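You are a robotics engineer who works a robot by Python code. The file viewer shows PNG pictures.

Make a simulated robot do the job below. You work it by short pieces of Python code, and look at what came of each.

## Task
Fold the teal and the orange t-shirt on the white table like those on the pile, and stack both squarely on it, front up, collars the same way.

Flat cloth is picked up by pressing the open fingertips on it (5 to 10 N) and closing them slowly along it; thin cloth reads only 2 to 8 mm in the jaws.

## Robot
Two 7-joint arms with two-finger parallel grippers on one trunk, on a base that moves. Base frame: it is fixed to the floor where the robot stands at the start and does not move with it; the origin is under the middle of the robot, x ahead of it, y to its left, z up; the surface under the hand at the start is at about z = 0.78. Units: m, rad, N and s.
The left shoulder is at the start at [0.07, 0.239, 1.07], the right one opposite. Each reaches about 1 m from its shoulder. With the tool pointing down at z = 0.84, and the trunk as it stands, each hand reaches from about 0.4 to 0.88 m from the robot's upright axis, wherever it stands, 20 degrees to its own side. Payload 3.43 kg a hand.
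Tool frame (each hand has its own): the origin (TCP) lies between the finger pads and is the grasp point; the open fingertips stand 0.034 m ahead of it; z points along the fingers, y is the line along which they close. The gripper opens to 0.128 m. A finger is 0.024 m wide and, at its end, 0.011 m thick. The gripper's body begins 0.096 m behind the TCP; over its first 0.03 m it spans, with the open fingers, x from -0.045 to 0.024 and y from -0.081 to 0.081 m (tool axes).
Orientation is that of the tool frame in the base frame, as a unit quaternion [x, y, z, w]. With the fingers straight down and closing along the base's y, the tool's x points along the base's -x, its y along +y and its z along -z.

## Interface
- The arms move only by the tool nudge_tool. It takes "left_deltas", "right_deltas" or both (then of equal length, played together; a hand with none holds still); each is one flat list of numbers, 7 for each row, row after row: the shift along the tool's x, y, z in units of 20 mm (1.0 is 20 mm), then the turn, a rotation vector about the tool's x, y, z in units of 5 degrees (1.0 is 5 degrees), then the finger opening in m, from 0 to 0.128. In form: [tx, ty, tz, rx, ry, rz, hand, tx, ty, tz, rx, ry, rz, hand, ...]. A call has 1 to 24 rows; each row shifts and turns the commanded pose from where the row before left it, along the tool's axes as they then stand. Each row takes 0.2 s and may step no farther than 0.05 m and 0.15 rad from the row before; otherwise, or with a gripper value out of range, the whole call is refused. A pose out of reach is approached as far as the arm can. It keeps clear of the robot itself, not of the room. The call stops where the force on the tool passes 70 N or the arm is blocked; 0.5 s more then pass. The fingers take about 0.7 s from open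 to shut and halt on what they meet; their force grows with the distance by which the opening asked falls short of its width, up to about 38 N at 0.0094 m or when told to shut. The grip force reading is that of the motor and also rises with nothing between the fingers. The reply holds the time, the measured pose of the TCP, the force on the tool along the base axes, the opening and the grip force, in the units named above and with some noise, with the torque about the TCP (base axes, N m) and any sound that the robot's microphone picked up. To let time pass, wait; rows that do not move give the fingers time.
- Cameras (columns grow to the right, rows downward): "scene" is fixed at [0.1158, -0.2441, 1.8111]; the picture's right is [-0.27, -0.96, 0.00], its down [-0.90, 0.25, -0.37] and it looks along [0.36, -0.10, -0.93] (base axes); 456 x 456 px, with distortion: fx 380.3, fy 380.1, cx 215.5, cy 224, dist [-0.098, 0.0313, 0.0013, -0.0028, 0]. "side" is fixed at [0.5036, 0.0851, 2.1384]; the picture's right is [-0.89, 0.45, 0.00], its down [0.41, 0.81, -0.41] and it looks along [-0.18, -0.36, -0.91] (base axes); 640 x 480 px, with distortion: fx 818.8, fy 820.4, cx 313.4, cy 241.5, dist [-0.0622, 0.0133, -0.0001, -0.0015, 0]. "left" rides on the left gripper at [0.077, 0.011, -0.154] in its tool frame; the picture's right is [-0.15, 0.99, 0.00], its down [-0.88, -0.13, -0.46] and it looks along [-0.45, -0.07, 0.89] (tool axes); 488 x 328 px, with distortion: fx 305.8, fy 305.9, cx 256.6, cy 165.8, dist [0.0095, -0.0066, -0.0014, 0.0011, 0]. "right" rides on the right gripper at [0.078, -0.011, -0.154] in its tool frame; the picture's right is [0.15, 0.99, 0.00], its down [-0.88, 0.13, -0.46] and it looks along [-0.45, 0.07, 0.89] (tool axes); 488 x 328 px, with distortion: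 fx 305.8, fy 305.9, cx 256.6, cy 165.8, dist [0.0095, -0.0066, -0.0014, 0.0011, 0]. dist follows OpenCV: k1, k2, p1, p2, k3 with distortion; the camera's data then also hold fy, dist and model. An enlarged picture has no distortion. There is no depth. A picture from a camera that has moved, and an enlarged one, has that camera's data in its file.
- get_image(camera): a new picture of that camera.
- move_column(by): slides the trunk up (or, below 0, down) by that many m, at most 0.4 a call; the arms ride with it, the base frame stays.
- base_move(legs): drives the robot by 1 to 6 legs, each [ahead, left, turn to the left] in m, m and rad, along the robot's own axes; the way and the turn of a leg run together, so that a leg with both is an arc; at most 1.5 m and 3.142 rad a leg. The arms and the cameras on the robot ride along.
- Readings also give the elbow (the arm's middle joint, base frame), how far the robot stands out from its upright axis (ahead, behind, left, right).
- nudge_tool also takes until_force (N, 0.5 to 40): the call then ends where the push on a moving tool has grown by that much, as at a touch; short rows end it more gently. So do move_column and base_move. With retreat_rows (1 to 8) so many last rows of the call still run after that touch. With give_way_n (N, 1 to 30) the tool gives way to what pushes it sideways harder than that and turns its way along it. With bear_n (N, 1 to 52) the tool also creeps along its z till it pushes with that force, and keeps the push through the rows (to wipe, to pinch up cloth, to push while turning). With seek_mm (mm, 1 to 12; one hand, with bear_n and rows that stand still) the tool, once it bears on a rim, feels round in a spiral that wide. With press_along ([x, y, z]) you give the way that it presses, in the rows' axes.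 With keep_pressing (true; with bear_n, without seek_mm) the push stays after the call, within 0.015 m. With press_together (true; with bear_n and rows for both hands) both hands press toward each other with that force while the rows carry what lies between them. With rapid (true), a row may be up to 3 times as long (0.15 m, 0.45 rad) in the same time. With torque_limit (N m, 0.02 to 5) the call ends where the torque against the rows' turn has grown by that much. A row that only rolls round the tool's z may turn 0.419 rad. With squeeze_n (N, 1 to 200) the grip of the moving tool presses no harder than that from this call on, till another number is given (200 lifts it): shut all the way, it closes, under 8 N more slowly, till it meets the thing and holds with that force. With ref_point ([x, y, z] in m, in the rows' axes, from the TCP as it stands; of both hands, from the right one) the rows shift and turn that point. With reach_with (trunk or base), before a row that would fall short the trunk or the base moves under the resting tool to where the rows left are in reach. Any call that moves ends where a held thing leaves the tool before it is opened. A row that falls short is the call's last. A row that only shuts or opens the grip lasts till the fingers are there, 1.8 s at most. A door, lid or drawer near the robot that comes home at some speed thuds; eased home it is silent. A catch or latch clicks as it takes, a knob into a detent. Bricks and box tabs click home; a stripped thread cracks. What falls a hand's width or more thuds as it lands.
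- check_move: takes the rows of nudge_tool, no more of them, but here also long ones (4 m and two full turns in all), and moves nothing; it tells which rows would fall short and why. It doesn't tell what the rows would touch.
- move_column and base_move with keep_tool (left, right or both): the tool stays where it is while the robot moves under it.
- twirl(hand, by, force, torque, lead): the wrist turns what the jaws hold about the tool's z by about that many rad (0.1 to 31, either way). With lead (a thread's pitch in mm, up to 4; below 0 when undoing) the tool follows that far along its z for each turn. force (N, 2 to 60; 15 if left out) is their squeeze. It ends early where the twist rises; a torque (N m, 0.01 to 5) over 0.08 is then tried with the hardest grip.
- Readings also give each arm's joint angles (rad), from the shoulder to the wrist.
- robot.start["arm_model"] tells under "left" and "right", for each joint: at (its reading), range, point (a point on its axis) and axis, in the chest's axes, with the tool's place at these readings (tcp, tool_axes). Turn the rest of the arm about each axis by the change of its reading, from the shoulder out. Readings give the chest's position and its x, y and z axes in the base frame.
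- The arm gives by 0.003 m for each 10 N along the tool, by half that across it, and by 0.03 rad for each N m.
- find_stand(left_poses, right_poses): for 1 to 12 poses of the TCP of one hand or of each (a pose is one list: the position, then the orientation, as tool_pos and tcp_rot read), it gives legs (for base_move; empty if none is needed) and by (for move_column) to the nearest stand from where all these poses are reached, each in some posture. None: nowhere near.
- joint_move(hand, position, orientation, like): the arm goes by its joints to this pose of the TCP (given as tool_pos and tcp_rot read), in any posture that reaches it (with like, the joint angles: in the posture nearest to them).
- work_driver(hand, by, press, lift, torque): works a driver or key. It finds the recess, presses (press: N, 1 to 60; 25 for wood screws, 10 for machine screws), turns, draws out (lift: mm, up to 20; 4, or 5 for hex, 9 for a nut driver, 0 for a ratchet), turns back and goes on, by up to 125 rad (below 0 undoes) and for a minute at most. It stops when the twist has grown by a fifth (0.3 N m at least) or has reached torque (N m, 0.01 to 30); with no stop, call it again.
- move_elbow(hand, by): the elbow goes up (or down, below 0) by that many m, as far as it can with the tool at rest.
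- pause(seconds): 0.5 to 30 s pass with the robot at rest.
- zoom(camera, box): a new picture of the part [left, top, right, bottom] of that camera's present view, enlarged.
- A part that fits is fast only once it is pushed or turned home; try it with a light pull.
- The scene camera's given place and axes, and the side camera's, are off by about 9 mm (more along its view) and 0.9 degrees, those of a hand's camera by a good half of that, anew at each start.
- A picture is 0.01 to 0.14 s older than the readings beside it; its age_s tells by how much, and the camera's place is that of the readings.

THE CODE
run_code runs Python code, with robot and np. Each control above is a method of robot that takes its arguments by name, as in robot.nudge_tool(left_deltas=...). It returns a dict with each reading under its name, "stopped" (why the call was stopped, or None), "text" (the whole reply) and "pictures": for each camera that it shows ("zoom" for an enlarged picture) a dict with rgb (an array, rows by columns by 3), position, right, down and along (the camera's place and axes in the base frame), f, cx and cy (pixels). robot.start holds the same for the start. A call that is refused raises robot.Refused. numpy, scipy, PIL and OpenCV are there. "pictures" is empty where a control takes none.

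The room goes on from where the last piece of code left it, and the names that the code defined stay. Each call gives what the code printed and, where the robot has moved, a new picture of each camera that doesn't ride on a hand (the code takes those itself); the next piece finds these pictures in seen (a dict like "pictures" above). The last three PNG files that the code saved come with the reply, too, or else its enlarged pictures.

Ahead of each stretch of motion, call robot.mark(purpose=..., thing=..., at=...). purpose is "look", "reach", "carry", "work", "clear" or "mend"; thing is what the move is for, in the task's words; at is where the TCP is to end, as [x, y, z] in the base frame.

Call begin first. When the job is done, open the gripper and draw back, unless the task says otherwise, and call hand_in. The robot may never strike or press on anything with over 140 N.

Request:
begin()

```text
The code runs in /workdir/runs/start0.
t: 0.0
left_tool_pos: [0.7091, -0.0027, 1.102]
left_tcp_rot: [-0.001, 1.0, 0.001, 0.001]
left_force: [0.0, 0.0, 0.0]
left_wrist_torque: [0.0, 0.0, 0.0]
left_width: 0.1282
left_finger_force: 0.0
left_joint angles: [2.11, -0.005, -1.944, 0.808, 2.204, -1.693, 0.752]
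left_elbow: [0.444, 0.207, 1.279]
right_tool_pos: [0.4539, -0.5858, 1.1026]
right_tcp_rot: [0.0, 1.0, 0.001, -0.001]
right_force: [0.0, 0.0, 0.0]
right_wrist_torque: [0.0, 0.0, 0.0]
right_width: 0.1282
right_finger_force: 0.1
right_joint angles: [-0.07, 2.086, 0.246, 1.616, 2.094, -1.689, 0.161]
right_elbow: [0.117, -0.608, 1.285]
trunk travel left (down, up): [-0.55, 0.39]
robot x, y, heading: [0.0008, -0.0008, -0.001]
stands out: [0.76, 0.3, 0.3, 0.69]
chest position: [0.0039, -0.0023, 1.0694]
chest axes: [[1.0, 0.0001, -0.0036], [-0.0001, 1.0, 0.0022], [0.0036, -0.0022, 1.0]]
at 0 s; pictures: scene, side
```

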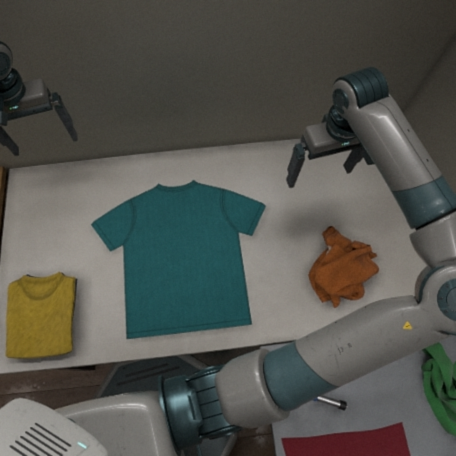

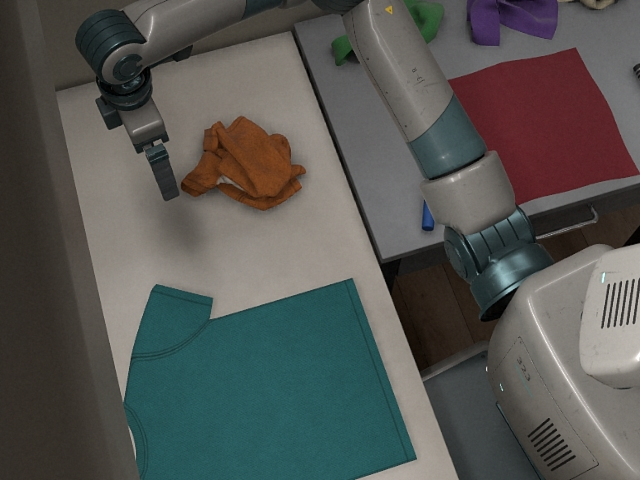

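```python
import numpy as np, cv2
from PIL import Image
print(robot.start.keys())
for k,v in robot.start['pictures'].items():
    print(k,{a:(b if a!='rgb' else b.shape) for a,b in v.items()})
print(robot.start['arm_model'])
def save(p,name):
    Image.fromarray(p['rgb']).save(name)
r=robot.zoom(camera='scene',box=[0,255,110,365]); print(r['text']); save(r['pictures']['zoom'],'pile.png')
print({a:(b if a!='rgb' else b.shape) for a,b in r['pictures']['zoom'].items()})
r=robot.zoom(camera='scene',box=[80,160,280,360]); save(r['pictures']['zoom'],'teal.png')
r=robot.zoom(camera='side',box=[170,100,320,230]); save(r['pictures']['zoom'],'orange.png')
```

```text
dict_keys(['stopped', 'text', 't', 'left_tool_pos', 'left_tcp_rot', 'left_force', 'left_wrist_torque', 'left_width', 'left_finger_force', 'left_joint angles', 'left_elbow', 'right_tool_pos', 'right_tcp_rot', 'right_force', 'right_wrist_torque', 'right_width', 'right_finger_force', 'right_joint angles', 'right_elbow', 'trunk travel left (down, up)', 'robot x, y, heading', 'stands out', 'chest position', 'chest axes', 'pictures', 'arm_model'])
scene {'position': array([ 0.1158, -0.2441,  1.8111]), 'right': array([-0.2671, -0.9637,  0.    ]), 'down': array([-0.8957,  0.2482, -0.3688]), 'along': array([ 0.3554, -0.0985, -0.9295]), 'f': 380.3, 'cx': 215.5, 'cy': 224.0, 'fy': 380.1, 'dist': array([-0.098 ,  0.0313,  0.0013, -0.0028,  0.    ]), 'model': 'radial', 'age_s': 0.044, 'rgb': (456, 456, 3)}
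right {'position': array([ 0.376 , -0.5975,  1.2563]), 'right': array([-1.485e-01,  9.889e-01, -2.000e-04]), 'down': array([0.8814, 0.1325, 0.4534]), 'along': array([ 0.4484,  0.0672, -0.8913]), 'f': 305.8, 'cx': 256.6, 'cy': 165.8, 'fy': 305.9, 'dist': array([ 0.0095, -0.0066, -0.0014,  0.0011,  0.    ]), 'model': 'radial', 'age_s': 0.038, 'rgb': (328, 488, 3)}
left {'position': array([0.6315, 0.0083, 1.2552]), 'right': array([0.1422, 0.9899, 0.    ]), 'down': array([ 0.8813, -0.1266,  0.4552]), 'along': array([ 0.4506, -0.0647, -0.8904]), 'f': 305.8, 'cx': 256.6, 'cy': 165.8, 'fy': 305.9, 'dist': array([ 0.0095, -0.0066, -0.0014,  0.0011,  0.    ]), 'model': 'radial', 'age_s': 0.054, 'rgb': (328, 488, 3)}
side {'position': array([0.5036, 0.0851, 2.1384]), 'right': array([-0.8919,  0.4523,  0.    ]), 'down': array([ 0.4132,  0.8147, -0.4069]), 'along': array([-0.184 , -0.3629, -0.9135]), 'f': 818.8, 'cx': 313.4, 'cy': 241.5, 'fy': 820.4, 'dist': array([-0.0622,  0.0133, -0.0001, -0.0015,  0.    ]), 'model': 'radial', 'age_s': 0.028, 'rgb': (480, 640, 3)}
{'left': {'at': [2.1094, -0.00541, -1.94395, 0.80791, 2.20365, -1.69367, 0.75294], 'range': [[-1.15192, 2.96706], [-0.40143, 2.56563], [-2.56563, 2.56563], [0.03491, 2.51327], [-2.86234, 2.86234], [-2.00713, 2.00713], [-3.00197, 3.00197]], 'point': [[0.0661, 0.1656, 0.0002], [0.0661, 0.2418, 0.0001], [0.1762, 0.2412, 0.0664], [0.4391, 0.2096, 0.2109], [0.5332, 0.1576, 0.2442], [0.6991, 0.0027, 0.2741], [0.6995, 0.0026, 0.2191]], 'axis': [[0.0, -1.0, 0.0022], [-0.5161, 0.0019, 0.8566], [-0.8565, 0.0042, -0.5161], [0.4822, 0.3628, -0.7974], [-0.7247, 0.6766, -0.1305], [-0.6821, -0.7313, -0.0035], [-0.0082, 0.0029, 1.0]], 'slides': [False, False, False, False, False, False, False], 'tcp': [0.701, 0.0021, 0.0381], 'tool_axes':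 [[-1.0, -0.0024, -0.0082], [-0.0024, 1.0, -0.003], [0.0082, -0.0029, -1.0]]}, 'right': {'at': [-0.07051, 2.08584, 0.24627, 1.61583, 2.09387, -1.69, 0.16057], 'range': [[-1.15192, 2.96706], [-0.40143, 2.56563], [-2.56563, 2.56563], [0.03491, 2.51327], [-2.86234, 2.86234], [-2.00713, 2.00713], [-3.00197, 3.00197]], 'point': [[0.0661, -0.1609, 0.001], [0.0661, -0.2371, 0.0011], [0.0703, -0.3488, 0.0645], [0.1122, -0.6055, 0.2173], [0.2202, -0.6165, 0.247], [0.4444, -0.5801, 0.2754], [0.4447, -0.5802, 0.2204]], 'axis': [[0.0, -1.0, 0.0022], [-0.9978, 0.0002, 0.0668], [0.0329, -0.8692, 0.4934], [-0.1868, 0.4796, 0.8574], [0.9794, 0.1594, 0.1243], [0.1601, -0.9871, 0.0043], [0.006, -0.0034, -1.0]], 'slides': [False, False, False, False, False, False, False], 'tcp': [0.4458, -0.5809, 0.0394], 'tool_axes': [[-1.0, -0.0002, -0.006], [-0.0001, 1.0, -0.0034], [0.006, -0.0034, -1.0]]}}
3.90 times; it has an f, cx and cy of its own
{'position': array([ 0.1158, -0.2441,  1.8111]), 'right': array([-0.2671, -0.9637,  0.    ]), 'down': array([-0.8957,  0.2482, -0.3688]), 'along': array([ 0.3554, -0.0985, -0.9295]), 'f': 1481.9, 'cx': 869.1, 'cy': -117.6, 'age_s': 0.044, 'rgb': (456, 456, 3)}
at 0 s; pictures: pile.png, teal.png, orange.png
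```

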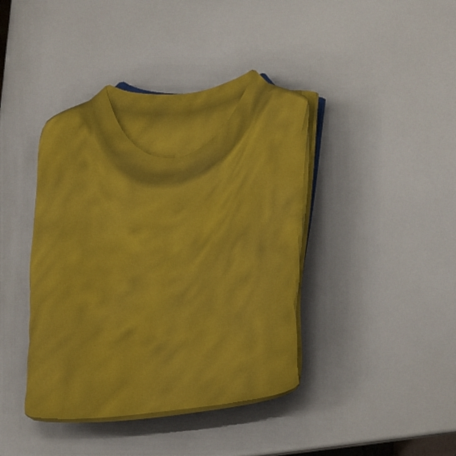

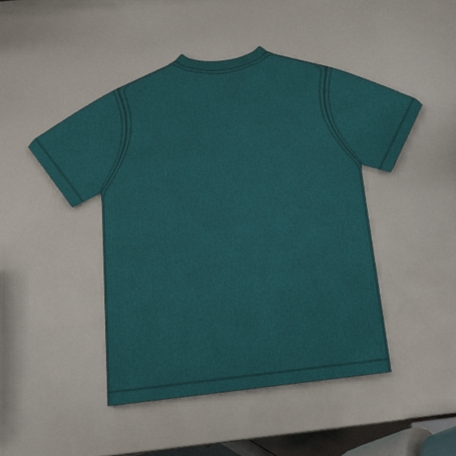

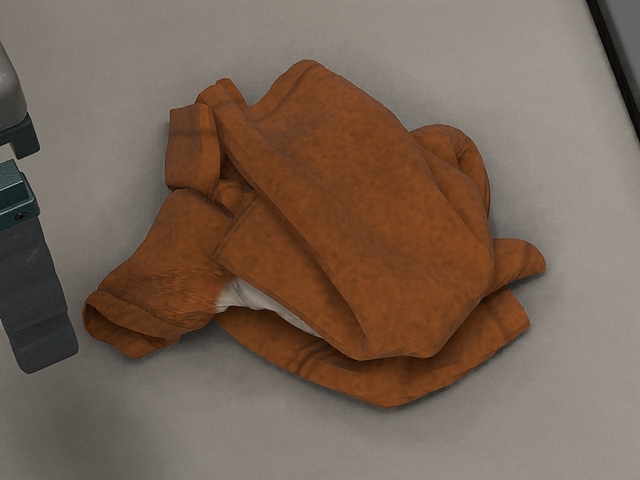

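```python
def proj(p,P):
    P=np.asarray(P,float); d=P-p['position']
    x=d@p['right']; y=d@p['down']; z=d@p['along']
    z=np.where(z>1e-3,z,1e-3)
    x=x/z;y=y/z
    if 'dist' in p and p['dist'] is not None:
        k1,k2,p1,p2,k3=p['dist']; r2=x*x+y*y
        rad=1+k1*r2+k2*r2**2+k3*r2**3
        x,y=x*rad+2*p1*x*y+p2*(r2+2*x*x), y*rad+p1*(r2+2*y*y)+2*p2*x*y
    return np.stack([p['f']*x+p['cx'],p.get('fy',p['f'])*y+p['cy']],-1)
def ray(p,u,v):
    K=np.array([[p['f'],0,p['cx']],[0,p.get('fy',p['f']),p['cy']],[0,0,1]])
    D=np.array(p['dist']) if 'dist' in p else np.zeros(5)
    x,y=cv2.undistortPoints(np.array([[[u,v]]],float),K,D)[0,0]
    d=x*p['right']+y*p['down']+p['along']
    return d/np.linalg.norm(d)
def unp(p,u,v,z=0.78):
    d=ray(p,u,v); return p['position']+d*(z-p['position'][2])/d[2]
def ortho(p,xr,yr,z=0.78,res=0.001,grid=0.05,name=None,gain=1.3):
    xs=np.arange(xr[1],xr[0],-res); ys=np.arange(yr[1],yr[0],-res)
    X,Y=np.meshgrid(xs,ys,indexing='ij')
    uv=proj(p,np.stack([X,Y,np.full_like(X,z)],-1)).astype(np.float32)
    im=cv2.remap(p['rgb'],uv[...,0],uv[...,1],cv2.INTER_CUBIC)
    im=np.clip(im.astype(float)*gain,0,255).astype(np.uint8)
    raw=im.copy()
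    if grid:
        ov=im.copy()
        for x in np.arange(np.ceil(xr[0]/grid)*grid,xr[1],grid):
            r=int(round((xr[1]-x)/res)); cv2.line(ov,(0,r),(im.shape[1],r),(255,255,255),1)
        for y in np.arange(np.ceil(yr[0]/grid)*grid,yr[1],grid):
            c=int(round((yr[1]-y)/res)); cv2.line(ov,(c,0),(c,im.shape[0]),(255,255,255),1)
        im=cv2.addWeighted(ov,0.25,im,0.75,0)
        for x in np.arange(np.ceil(xr[0]/grid)*grid,xr[1],grid):
            r=int(round((xr[1]-x)/res)); cv2.putText(im,'%.2f'%x,(2,r+4),0,0.4,(255,255,0),1)
        for y in np.arange(np.ceil(yr[0]/grid)*grid,yr[1],grid):
            c=int(round((yr[1]-y)/res)); cv2.putText(im,'%.2f'%y,(c-16,12),0,0.35,(255,255,0),1)
    if name: Image.fromarray(im).save(name)
    return raw
S0=robot.start['pictures']
ortho(S0['scene'],(0.0,0.95),(-0.95,0.5),res=0.00125,name='o1.png')
ortho(S0['side'],(0.0,0.95),(-0.95,0.5),res=0.00125,name='o2.png')
Image.fromarray(np.hstack([S0['left']['rgb'],S0['right']['rgb']])).save('hands.png')
```

```text
at 0 s; pictures: o1.png, o2.png, hands.png
```

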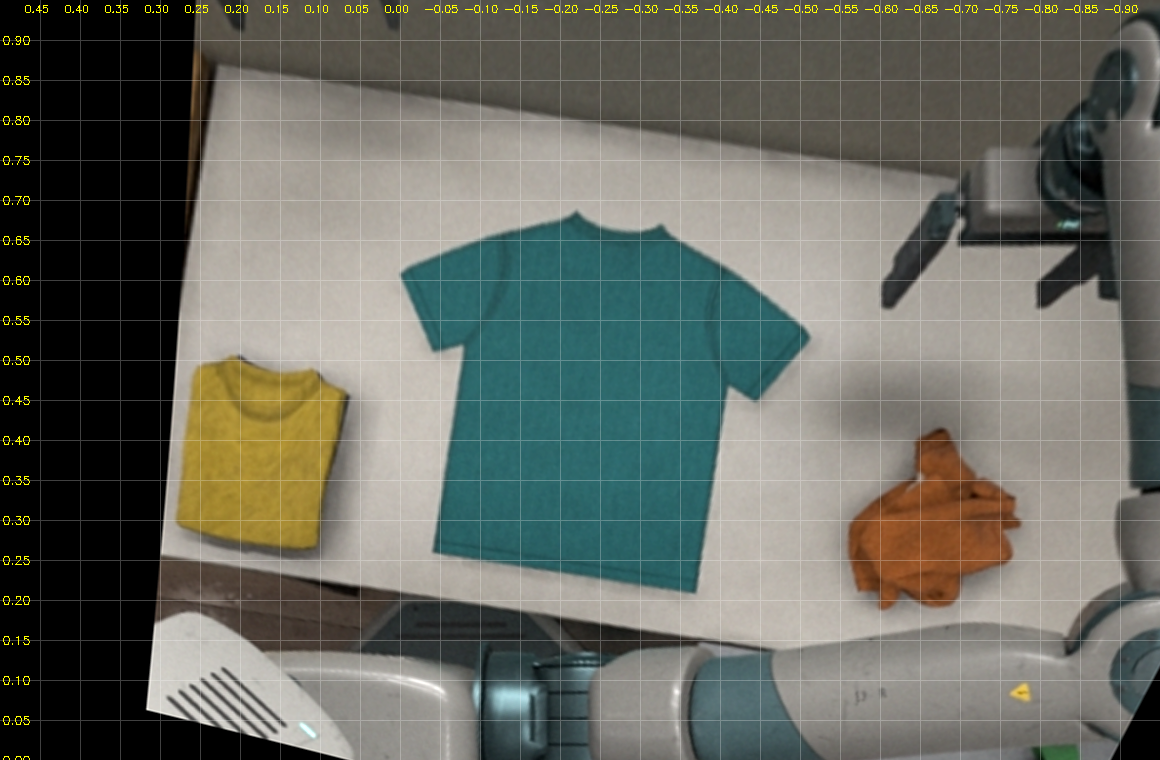

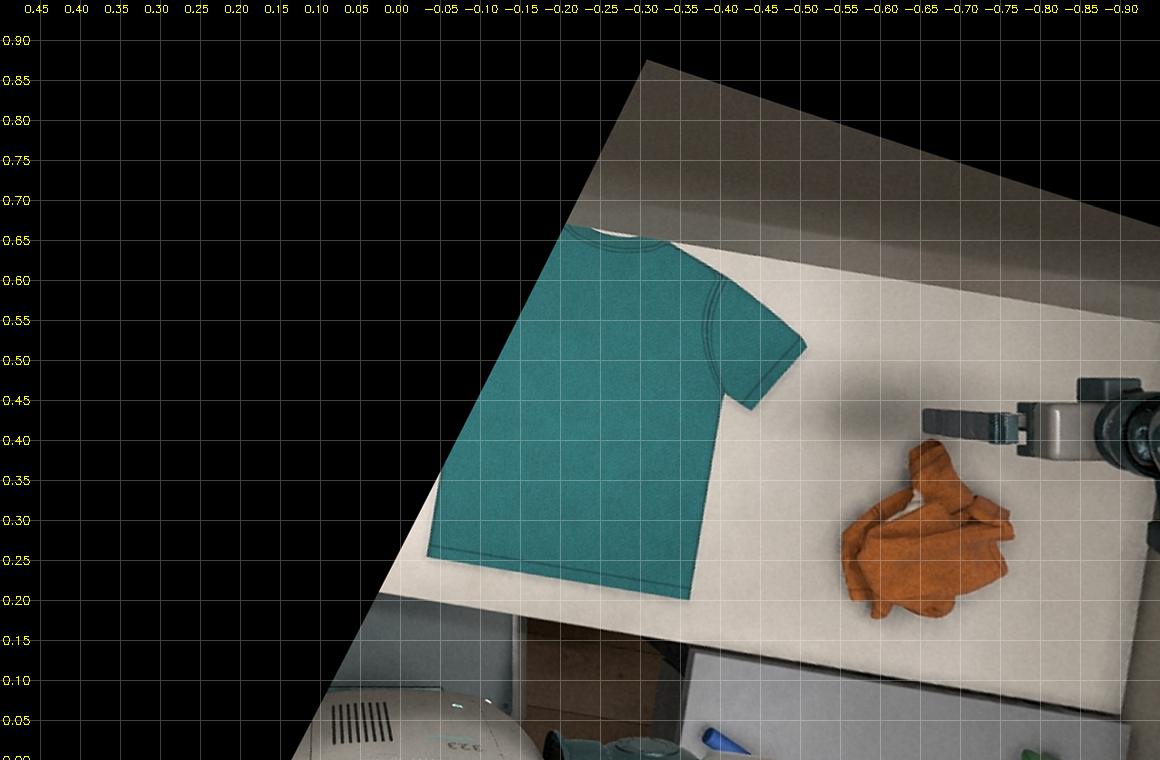

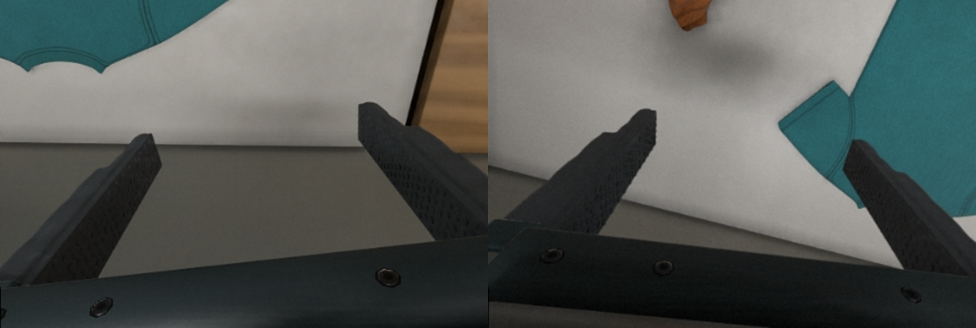

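```python
import time
def big(p,name,s=2,gain=1.6):
    im=np.clip(p['rgb'].astype(float)*gain,0,255).astype(np.uint8)
    Image.fromarray(cv2.resize(im,None,fx=s,fy=s,interpolation=cv2.INTER_CUBIC)).save(name)
r=robot.zoom(camera='side',box=[0,0,320,240]); big(r['pictures']['zoom'],'a.png',1.5,2)
big(S0['scene'],'b.png',2.2,1.8)
big(S0['side'],'c.png',1.8,1.8)
```

```text
at 0 s; pictures: a.png, b.png, c.png
```

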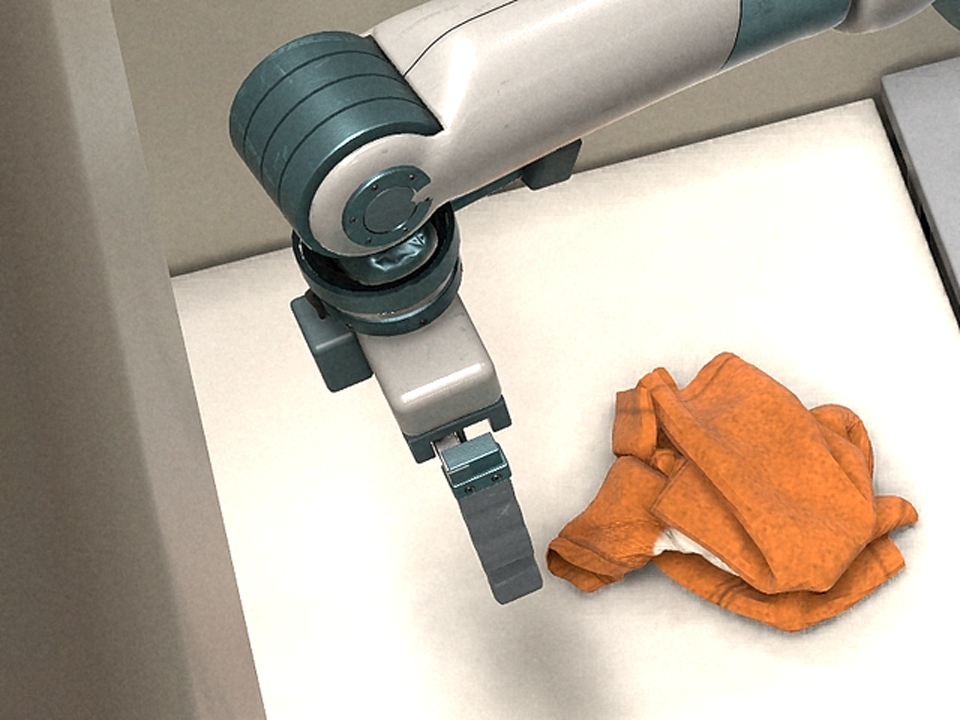

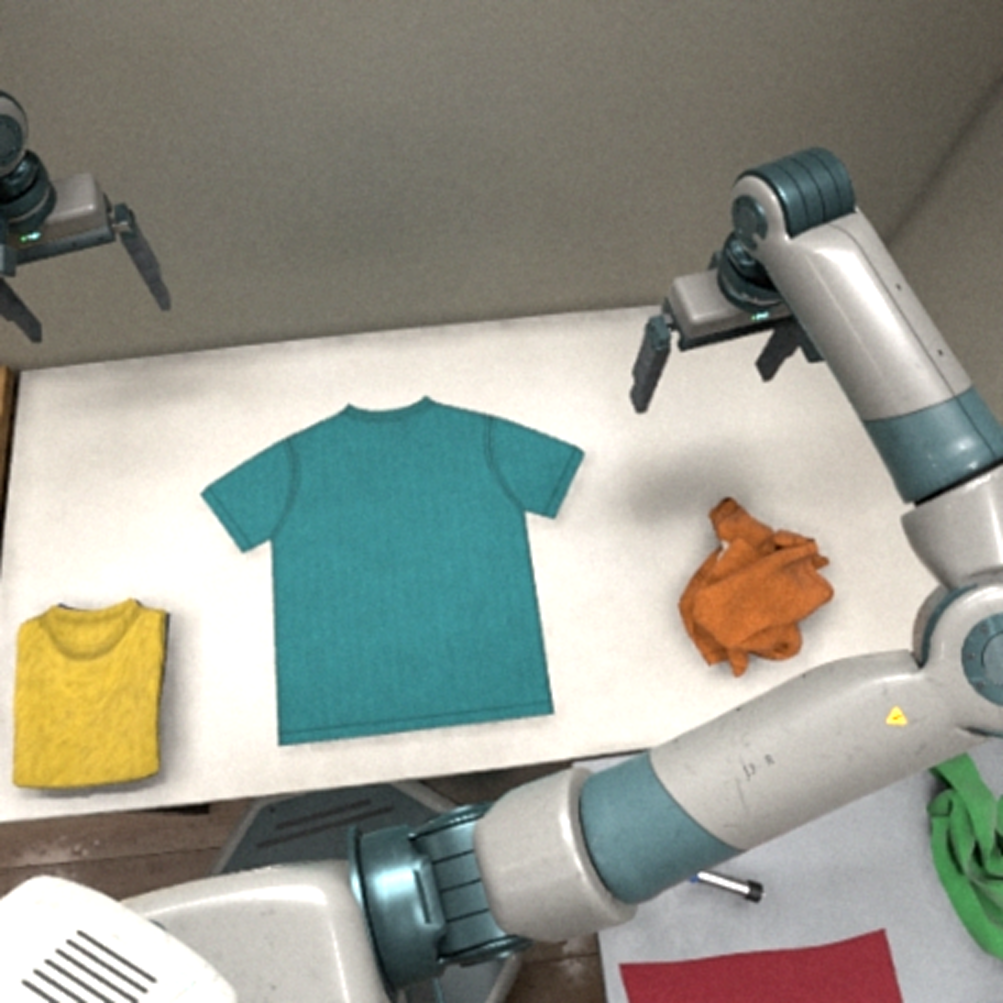

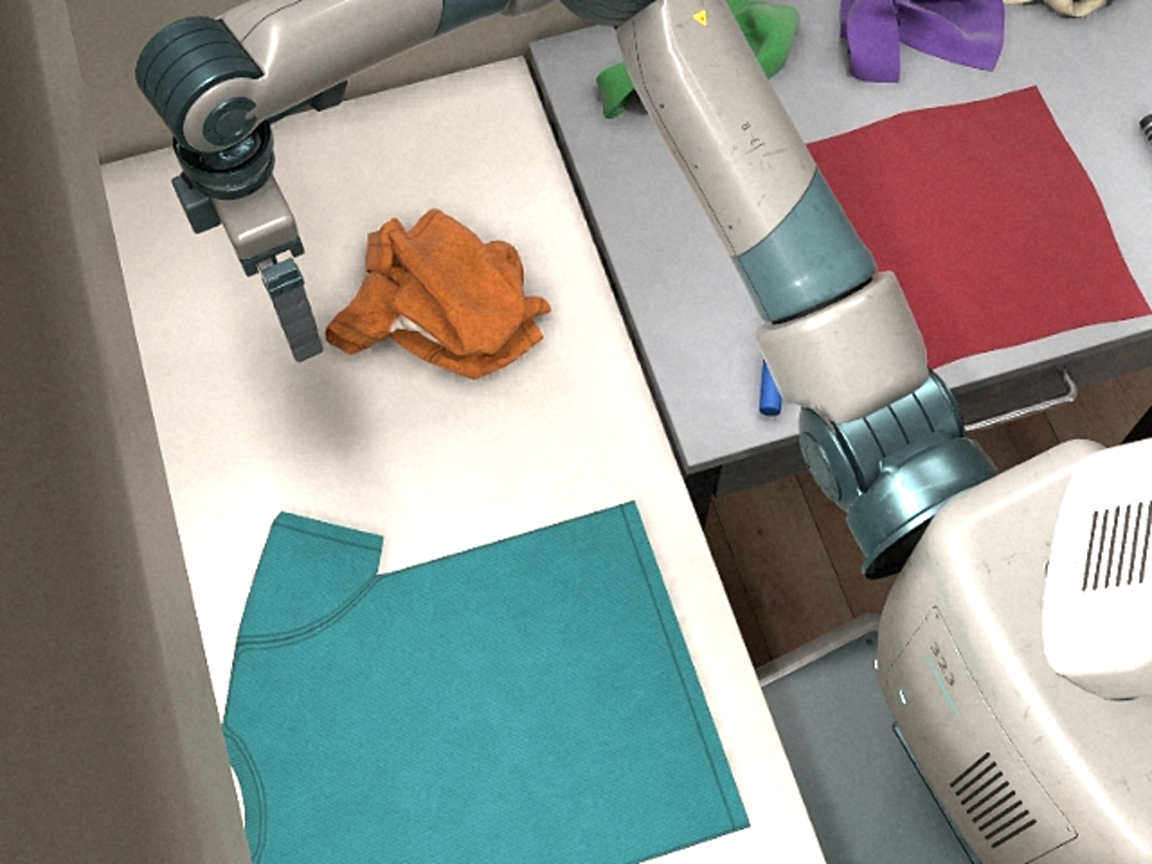

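```python
sc,sd=S0['scene'],S0['side']
print('table front edge scene',unp(sc,0,374),unp(sc,280,342))
print('table front edge side',unp(sd,458,479),unp(sd,292,32))
print('back edge',unp(sc,9,169),unp(sc,300,138))
for z in (0.78,0.74,0.70):
    print('grey corner',z,unp(sd,382,262,z),unp(sc,260,346,z), 'edge',unp(sd,640,176,z))
r=robot.zoom(camera='side',box=[360,150,640,430]); big(r['pictures']['zoom'],'a.png',1.8,2.5)
r=robot.zoom(camera='scene',box=[0,320,300,456]); big(r['pictures']['zoom'],'b.png',2.5,2.2)
ortho(sd,(-0.7,0.5),(-0.9,0.5),z=0.15,res=0.0015,grid=0.1,name='c.png',gain=2.2)
```

```text
table front edge scene [0.25474103 0.29901654 0.78      ] [ 0.1435105  -0.42791425  0.78      ]
table front edge side [0.21100246 0.02635176 0.78      ] [ 0.05602202 -0.89458069  0.78      ]
back edge [0.86757901 0.22873771 0.78      ] [ 0.72643712 -0.69835636  0.78      ]
grey corner 0.78 [ 0.1382082  -0.36285857  0.78      ] [ 0.14836757 -0.37416046  0.78      ] edge [-0.38709455 -0.29447524  0.78      ]
grey corner 0.74 [ 0.12744873 -0.37604934  0.74      ] [ 0.14963098 -0.37920597  0.74      ] edge [-0.4133223  -0.30565236  0.74      ]
grey corner 0.7 [ 0.11668925 -0.38924011  0.7       ] [ 0.15089439 -0.38425147  0.7       ] edge [-0.43955005 -0.31682949  0.7       ]
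at 0 s; pictures: a.png, b.png, c.png
```

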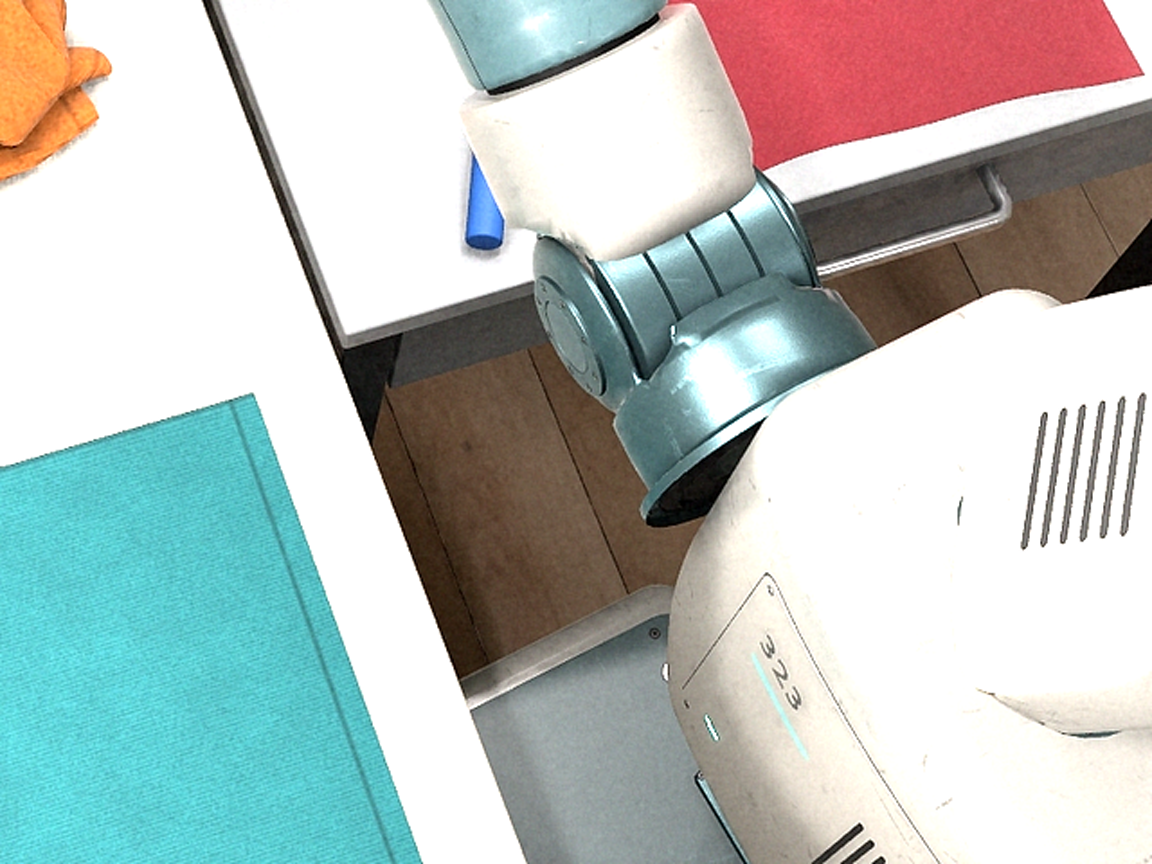

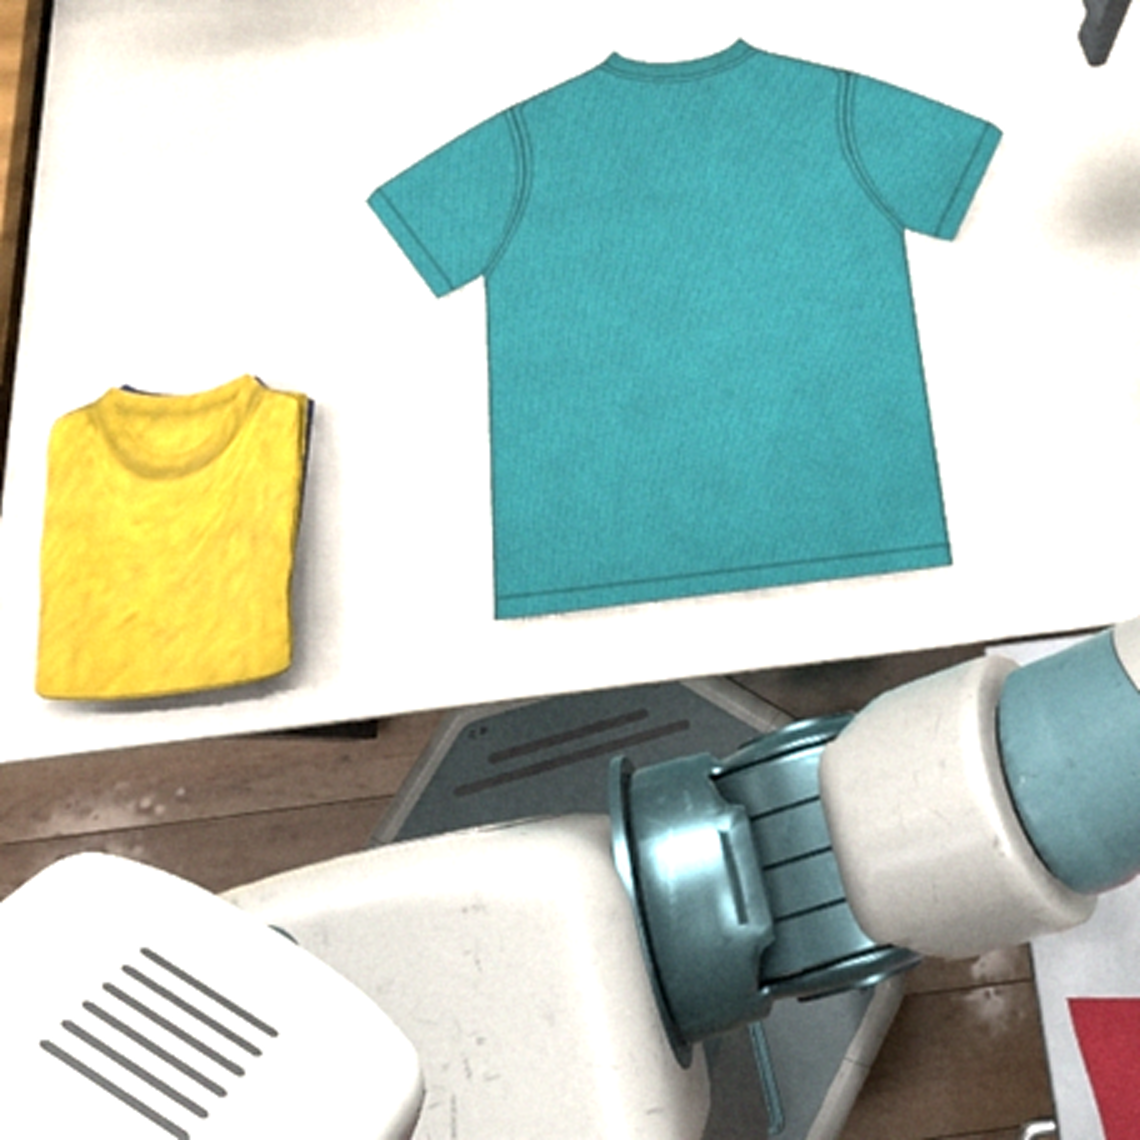

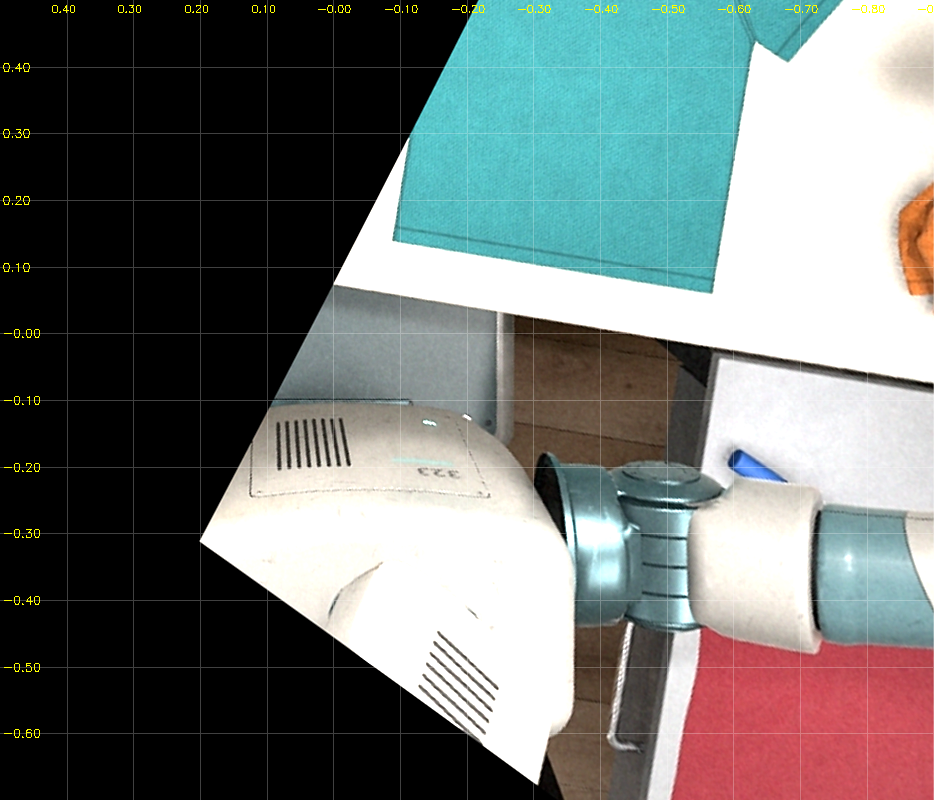

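```python
from scipy.spatial.transform import Rotation as Rot, Slerp
TH=np.radians(-9.1)
RT=Rot.from_euler('z',TH).as_matrix()
def B(u,v,z): return RT@np.array([u,v,z],float)
def T(p): return RT.T@np.asarray(p,float)
R0=np.diag([-1.,1,-1])
def ori(yaw=0,lu=0,lv=0):
    # yaw (deg, table axes); lu, lv: the hand's body leans toward +u / +v by that many deg
    lean=Rot.from_rotvec(np.radians([-lv,lu,0])).as_matrix()
    return RT@lean@Rot.from_euler('z',yaw,degrees=True).as_matrix()@R0
ST=dict(robot.start)
def pose(h,st=None):
    st=st or ST
    return np.array(st[h+'_tool_pos'],float),Rot.from_quat(st[h+'_tcp_rot']).as_matrix()
def rows_from(p,R,wps):
    out=[]
    for (q,Q,w) in wps:
        t=R.T@(q-p)/0.02; rv=np.degrees(Rot.from_matrix(R.T@Q).as_rotvec())/5
        out+=list(map(float,t))+list(map(float,rv))+[float(w)]
        p,R=q,Q
    return out
def orthoT(p,ur,vr,z=0.78,res=0.001,grid=0.05,name=None,gain=1.4,marks=()):
    us=np.arange(ur[1],ur[0],-res); vs=np.arange(vr[1],vr[0],-res)
    U,V=np.meshgrid(us,vs,indexing='ij')
    P=np.stack([U,V,np.full_like(U,z)],-1)@RT.T
    uv=proj(p,P).astype(np.float32)
    im=cv2.remap(p['rgb'],uv[...,0],uv[...,1],cv2.INTER_CUBIC)
    im=np.clip(im.astype(float)*gain,0,255).astype(np.uint8)
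    if grid:
        ov=im.copy()
        gu=np.arange(np.ceil(ur[0]/grid)*grid,ur[1],grid); gv=np.arange(np.ceil(vr[0]/grid)*grid,vr[1],grid)
        for x in gu:
            r=int(round((ur[1]-x)/res)); cv2.line(ov,(0,r),(im.shape[1],r),(255,255,255),1)
        for y in gv:
            c=int(round((vr[1]-y)/res)); cv2.line(ov,(c,0),(c,im.shape[0]),(255,255,255),1)
        im=cv2.addWeighted(ov,0.22,im,0.78,0)
        for x in gu:
            r=int(round((ur[1]-x)/res)); cv2.putText(im,'%.2f'%x,(2,r+4),0,0.4,(255,0,0),1)
        for y in gv:
            c=int(round((vr[1]-y)/res)); cv2.putText(im,'%.2f'%y,(c-18,12),0,0.38,(255,0,0),1)
    for m in marks:
        cv2.drawMarker(im,(int(round((vr[1]-m[1])/res)),int(round((ur[1]-m[0])/res))),(255,0,255),cv2.MARKER_CROSS,10,1)
    if name: Image.fromarray(im).save(name)
    return im
def Z(cam,box):
    return robot.zoom(camera=cam,box=[int(b) for b in box])['pictures']['zoom']
zt=Z('scene',[80,160,280,360]); zp=Z('scene',[0,255,110,365])
orthoT(zt,(0.2,0.8),(-0.5,0.15),res=0.0007,name='a.png')
a=orthoT(S0['left'],(0.5,0.85),(-0.5,0.45),res=0.001)
b=orthoT(S0['right'],(0.3,0.85),(-0.85,0.1),res=0.001)
Image.fromarray(np.vstack([a,b[:,:a.shape[1]]])).save('b.png')
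orthoT(zp,(0.18,0.55),(0.05,0.4),z=0.82,res=0.0005,name='c.png')
d=rows_from(*pose('left'),[(B(0.6,0.07,0.82),ori(0),0.05)])
print(robot.check_move(left_deltas=d))
```

```text
{'stopped': None, 'text': 'every row is in reach', 'every row is in reach': '', 'pictures': {}}
at 0 s; pictures: scene, side, a.png, b.png, c.png
```

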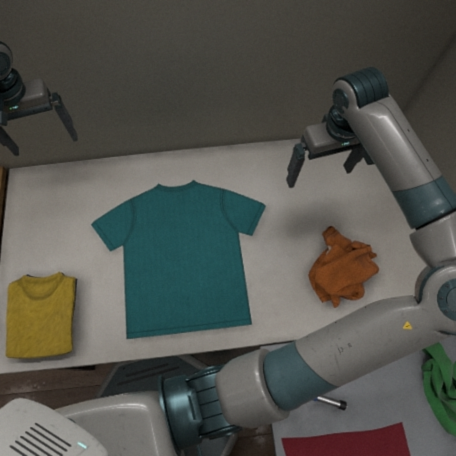

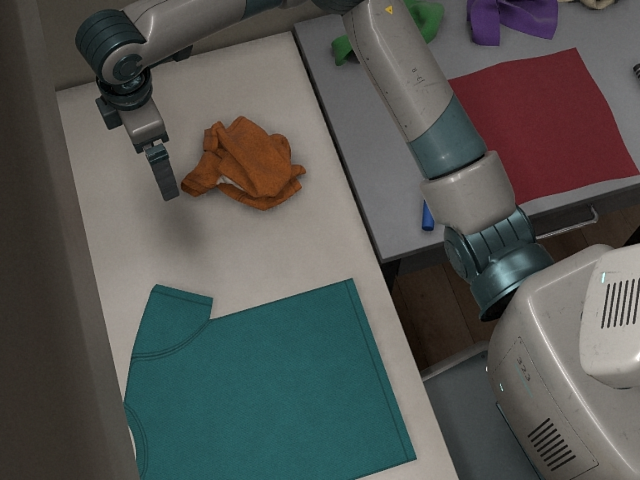

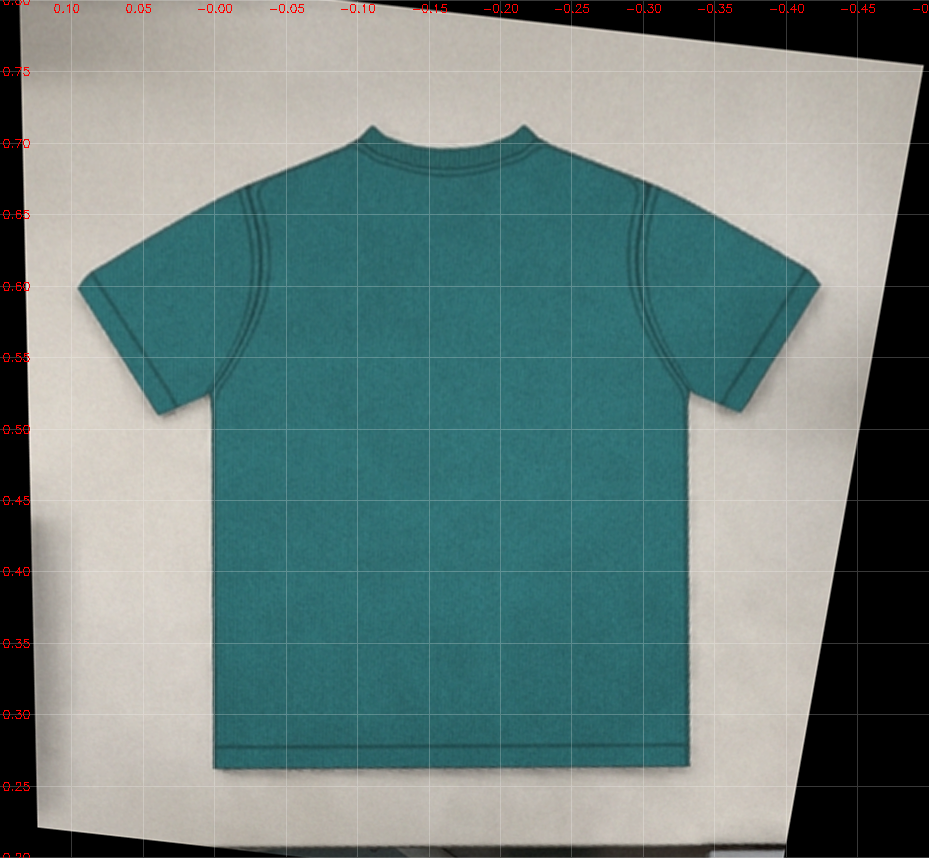

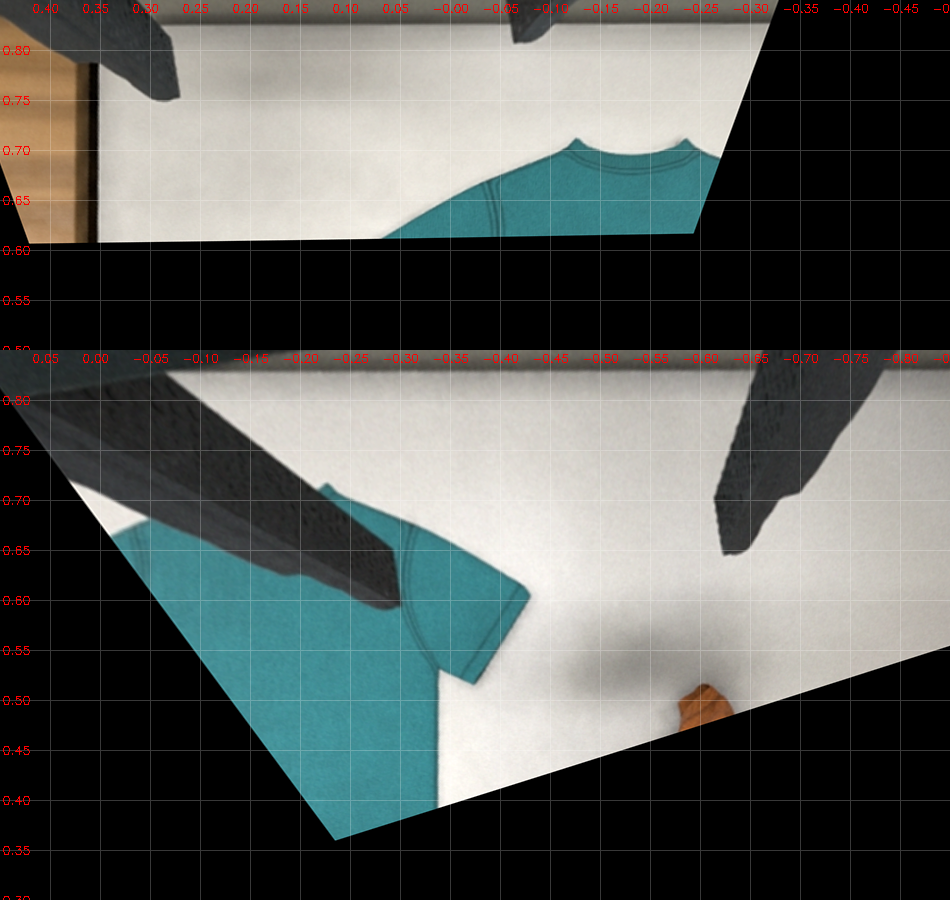

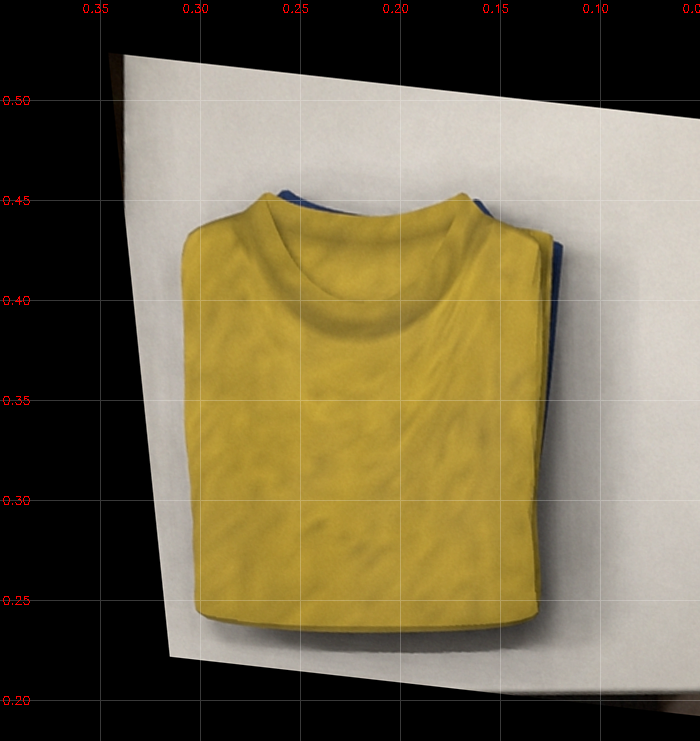

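```python
def emul(stand,wps):
    ub,vb,phi,dz=stand
    Rb=RT@Rot.from_euler('z',phi,degrees=True).as_matrix(); pb=B(ub,vb,dz)
    x,y,hd=ST['robot x, y, heading']; Rn=Rot.from_euler('z',hd).as_matrix(); pn=np.array([x,y,0])
    return [(Rn@Rb.T@(q-pb)+pn,Rn@Rb.T@Q,w) for q,Q,w in wps]
def chk(L=None,Rr=None,stand=None):
    kw={}
    if L: kw['left_deltas']=rows_from(*pose('left'),emul(stand,L) if stand else L)
    if Rr: kw['right_deltas']=rows_from(*pose('right'),emul(stand,Rr) if stand else Rr)
    try: return robot.check_move(**kw)['text']
    except robot.Refused as e: return 'REF '+str(e)
VC=-0.168
def sidefold(u,a,sgn,lean=40,yaw=0,n=5):
    f=VC+sgn*0.088; r=a-0.088
    w=[(B(u,f+sgn*r,0.90),ori(yaw),0.05),(B(u,f+sgn*r,0.815),ori(yaw),0.05)]
    for t in np.linspace(0,1,n)[1:]:
        w.append((B(u,f+sgn*r*np.cos(np.pi*t),0.82+0.8*r*np.sin(np.pi*t)),ori(yaw,0,-sgn*lean*t),0.0))
    return w
for stand in [(-0.1,-0.02,-15,0.1),(-0.1,-0.02,-30,0.1),(-0.15,-0.02,-10,0.1),(-0.05,-0.02,-20,0.15),(-0.1,-0.02,0,0.1)]:
    print('STAND',stand)
    print(' Lfold Lfar:',chk(sidefold(0.595,0.22,1,30),sidefold(0.28,0.145,1),stand))
    print(' Rfold Lfar:',chk(sidefold(0.595,0.22,-1,30),sidefold(0.28,0.145,-1),stand))
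    print(' Rfold Rfar:',chk(sidefold(0.28,0.145,-1),sidefold(0.595,0.22,-1,30),stand))
```

```text
STAND (-0.1, -0.02, -15, 0.1)
 Lfold Lfar: left hand would fall short: row 6 (row 6: joint 2 at its end (1 is at the shoulder); short by 0.021 m and 0.035 rad; the last pose is in reach with the trunk moved by -0.15 m; with reach_with the robot looks for a place from which the rows are in reach)
right hand would fall short: row 1, 2, 3, 4, 5, 6 (row 1: joint 1, 2 at its end (1 is at the shoulder); short by 0.237 m and 0.087 rad; another posture of the arm reaches the last pose; with reach_with the robot looks for a place from which the rows are in reach)
 Rfold Lfar: left hand would fall short: row 1, 2, 3 (row 1: joint 2 at its end (1 is at the shoulder); short by 0.113 m and 0.087 rad; another posture of the arm reaches the last pose; with reach_with the robot looks for a place from which the rows are in reach)
right hand would fall short: row 2, 3, 4, 5, 6 (row 2: joint 1, 2 at its end (1 is at the shoulder); short by 0.042 m and 0.0 rad; another posture of the arm reaches the last pose; with reach_with the robot looks for a place from which the rows are in reach)
 Rfold Rfar: right hand would fall short: row 1, 2, 3, 4, 5, 6 (row 1: joint 1, 2 at its end (1 is at the shoulder); short by 0.142 m and 0.052 rad; another posture of the arm reaches the last pose; with reach_with the robot looks for a place from which the rows are in reach)
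STAND (-0.1, -0.02, -30, 0.1)
 Lfold Lfar: right hand would fall short: row 1, 2, 3, 4, 5, 6 (row 1: joint 1, 2 at its end (1 is at the shoulder); short by 0.33 m and 0.209 rad; another posture of the arm reaches the last pose; with reach_with the robot looks for a place from which the rows are in reach)
 Rfold Lfar: right hand would fall short: row 1, 2, 3, 4, 5, 6 (row 1: joint 1, 2 at its end (1 is at the shoulder); short by 0.088 m and 0.07 rad; another posture of the arm reaches the last pose; with reach_with the robot looks for a place from which the rows are in reach)
 Rfold Rfar: right hand would fall short: row 1, 2, 3, 4, 5, 6 (row 1: joint 1, 2 at its end (1 is at the shoulder); short by 0.298 m and 0.209 rad; no clear posture reaches the last pose from here; it does with the base 0.071 m ahead and 0.071 to the left and the trunk moved by -0.15; it does with the tool turned by [0.489, -0.087, 0.192] rad about the base axes; with reach_with the robot looks for a place from which the rows are in reach)
STAND (-0.15, -0.02, -10, 0.1)
 Lfold Lfar: left hand would fall short: row 5, 6 (row 5: the arm is stretched; short by 0.029 m and 0.035 rad; no clear posture reaches the last pose from here; it does with the base 0.2 m ahead and 0.0 to the left; with reach_with the robot looks for a place from which the rows are in reach)
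right hand would fall short: row 1, 2, 3, 4, 5, 6 (row 1: joint 1, 2 at its end (1 is at the shoulder); short by 0.212 m and 0.052 rad; another posture of the arm reaches the last pose; with reach_with the robot looks for a place from which the rows are in reach)
 Rfold Lfar: left hand would fall short: row 1, 2, 3, 4 (row 1: joint 2 at its end (1 is at the shoulder); short by 0.224 m and 0.105 rad; another posture of the arm reaches the last pose; with reach_with the robot looks for a place from which the rows are in reach)
right hand would fall short: row 2, 3, 4, 5, 6 (row 2: joint 1, 2 at its end (1 is at the shoulder); short by 0.012 m and 0.0 rad; another posture of the arm reaches the last pose; with reach_with the robot looks for a place from which the rows are in reach)
 Rfold Rfar: right hand would fall short: row 1, 2, 3, 4, 5, 6 (row 1: joint 1, 2 at its end (1 is at the shoulder); short by 0.136 m and 0.052 rad; the last pose is in reach with the trunk moved by -0.05 m; with reach_with the robot looks for a place from which the rows are in reach)
STAND (-0.05, -0.02, -20, 0.15)
 Lfold Lfar: right hand would fall short: row 1, 2, 3, 4, 5, 6 (row 1: joint 1, 2, 4 at its end (1 is at the shoulder); short by 0.274 m and 0.122 rad; another posture of the arm reaches the last pose; with reach_with the robot looks for a place from which the rows are in reach)
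 Rfold Lfar: left hand would fall short: row 2 (row 2: joint 2 at its end (1 is at the shoulder); short by 0.024 m and 0.0 rad; another posture of the arm reaches the last pose; with reach_with the robot looks for a place from which the rows are in reach)
right hand would fall short: row 1, 2, 3, 4, 5, 6 (row 1: joint 1, 2 at its end (1 is at the shoulder); short by 0.022 m and 0.017 rad; another posture of the arm reaches the last pose; with reach_with the robot looks for a place from which the rows are in reach)
 Rfold Rfar: right hand would fall short: row 1, 2, 3, 4, 5, 6 (row 1: joint 1, 2 at its end (1 is at the shoulder); short by 0.168 m and 0.105 rad; another posture of the arm reaches the last pose; with reach_with the robot looks for a place from which the rows are in reach)
STAND (-0.1, -0.02, 0, 0.1)
 Lfold Lfar: left hand would fall short: row 5, 6 (row 5: joint 2 at its end (1 is at the shoulder); short by 0.039 m and 0.052 rad; no clear posture reaches the last pose from here; it does with the base 0.141 m ahead and -0.141 to the left; with reach_with the robot looks for a place from which the rows are in reach)
right hand would fall short: row 1, 2, 3, 4, 5, 6 (row 1: joint 1, 2 at its end (1 is at the shoulder); short by 0.142 m and 0.0 rad; another posture of the arm reaches the last pose; with reach_with the robot looks for a place from which the rows are in reach)
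 Rfold Lfar: left hand would fall short: row 1, 2, 3, 4 (row 1: joint 2 at its end (1 is at the shoulder); short by 0.249 m and 0.0 rad; another posture of the arm reaches the last pose; with reach_with the robot looks for a place from which the rows are in reach)
right hand would fall short: row 4, 5, 6 (row 4: joint 1, 2, 4 at its end (1 is at the shoulder); short by 0.019 m and 0.087 rad; another posture of the arm reaches the last pose; with reach_with the robot looks for a place from which the rows are in reach)
 Rfold Rfar: right hand would fall short: row 2, 3, 4, 5, 6 (row 2: joint 1, 2 at its end (1 is at the shoulder); short by 0.064 m and 0.0 rad; another posture of the arm reaches the last pose; with reach_with the robot looks for a place from which the rows are in reach)
at 0 s; pictures: scene, side
```

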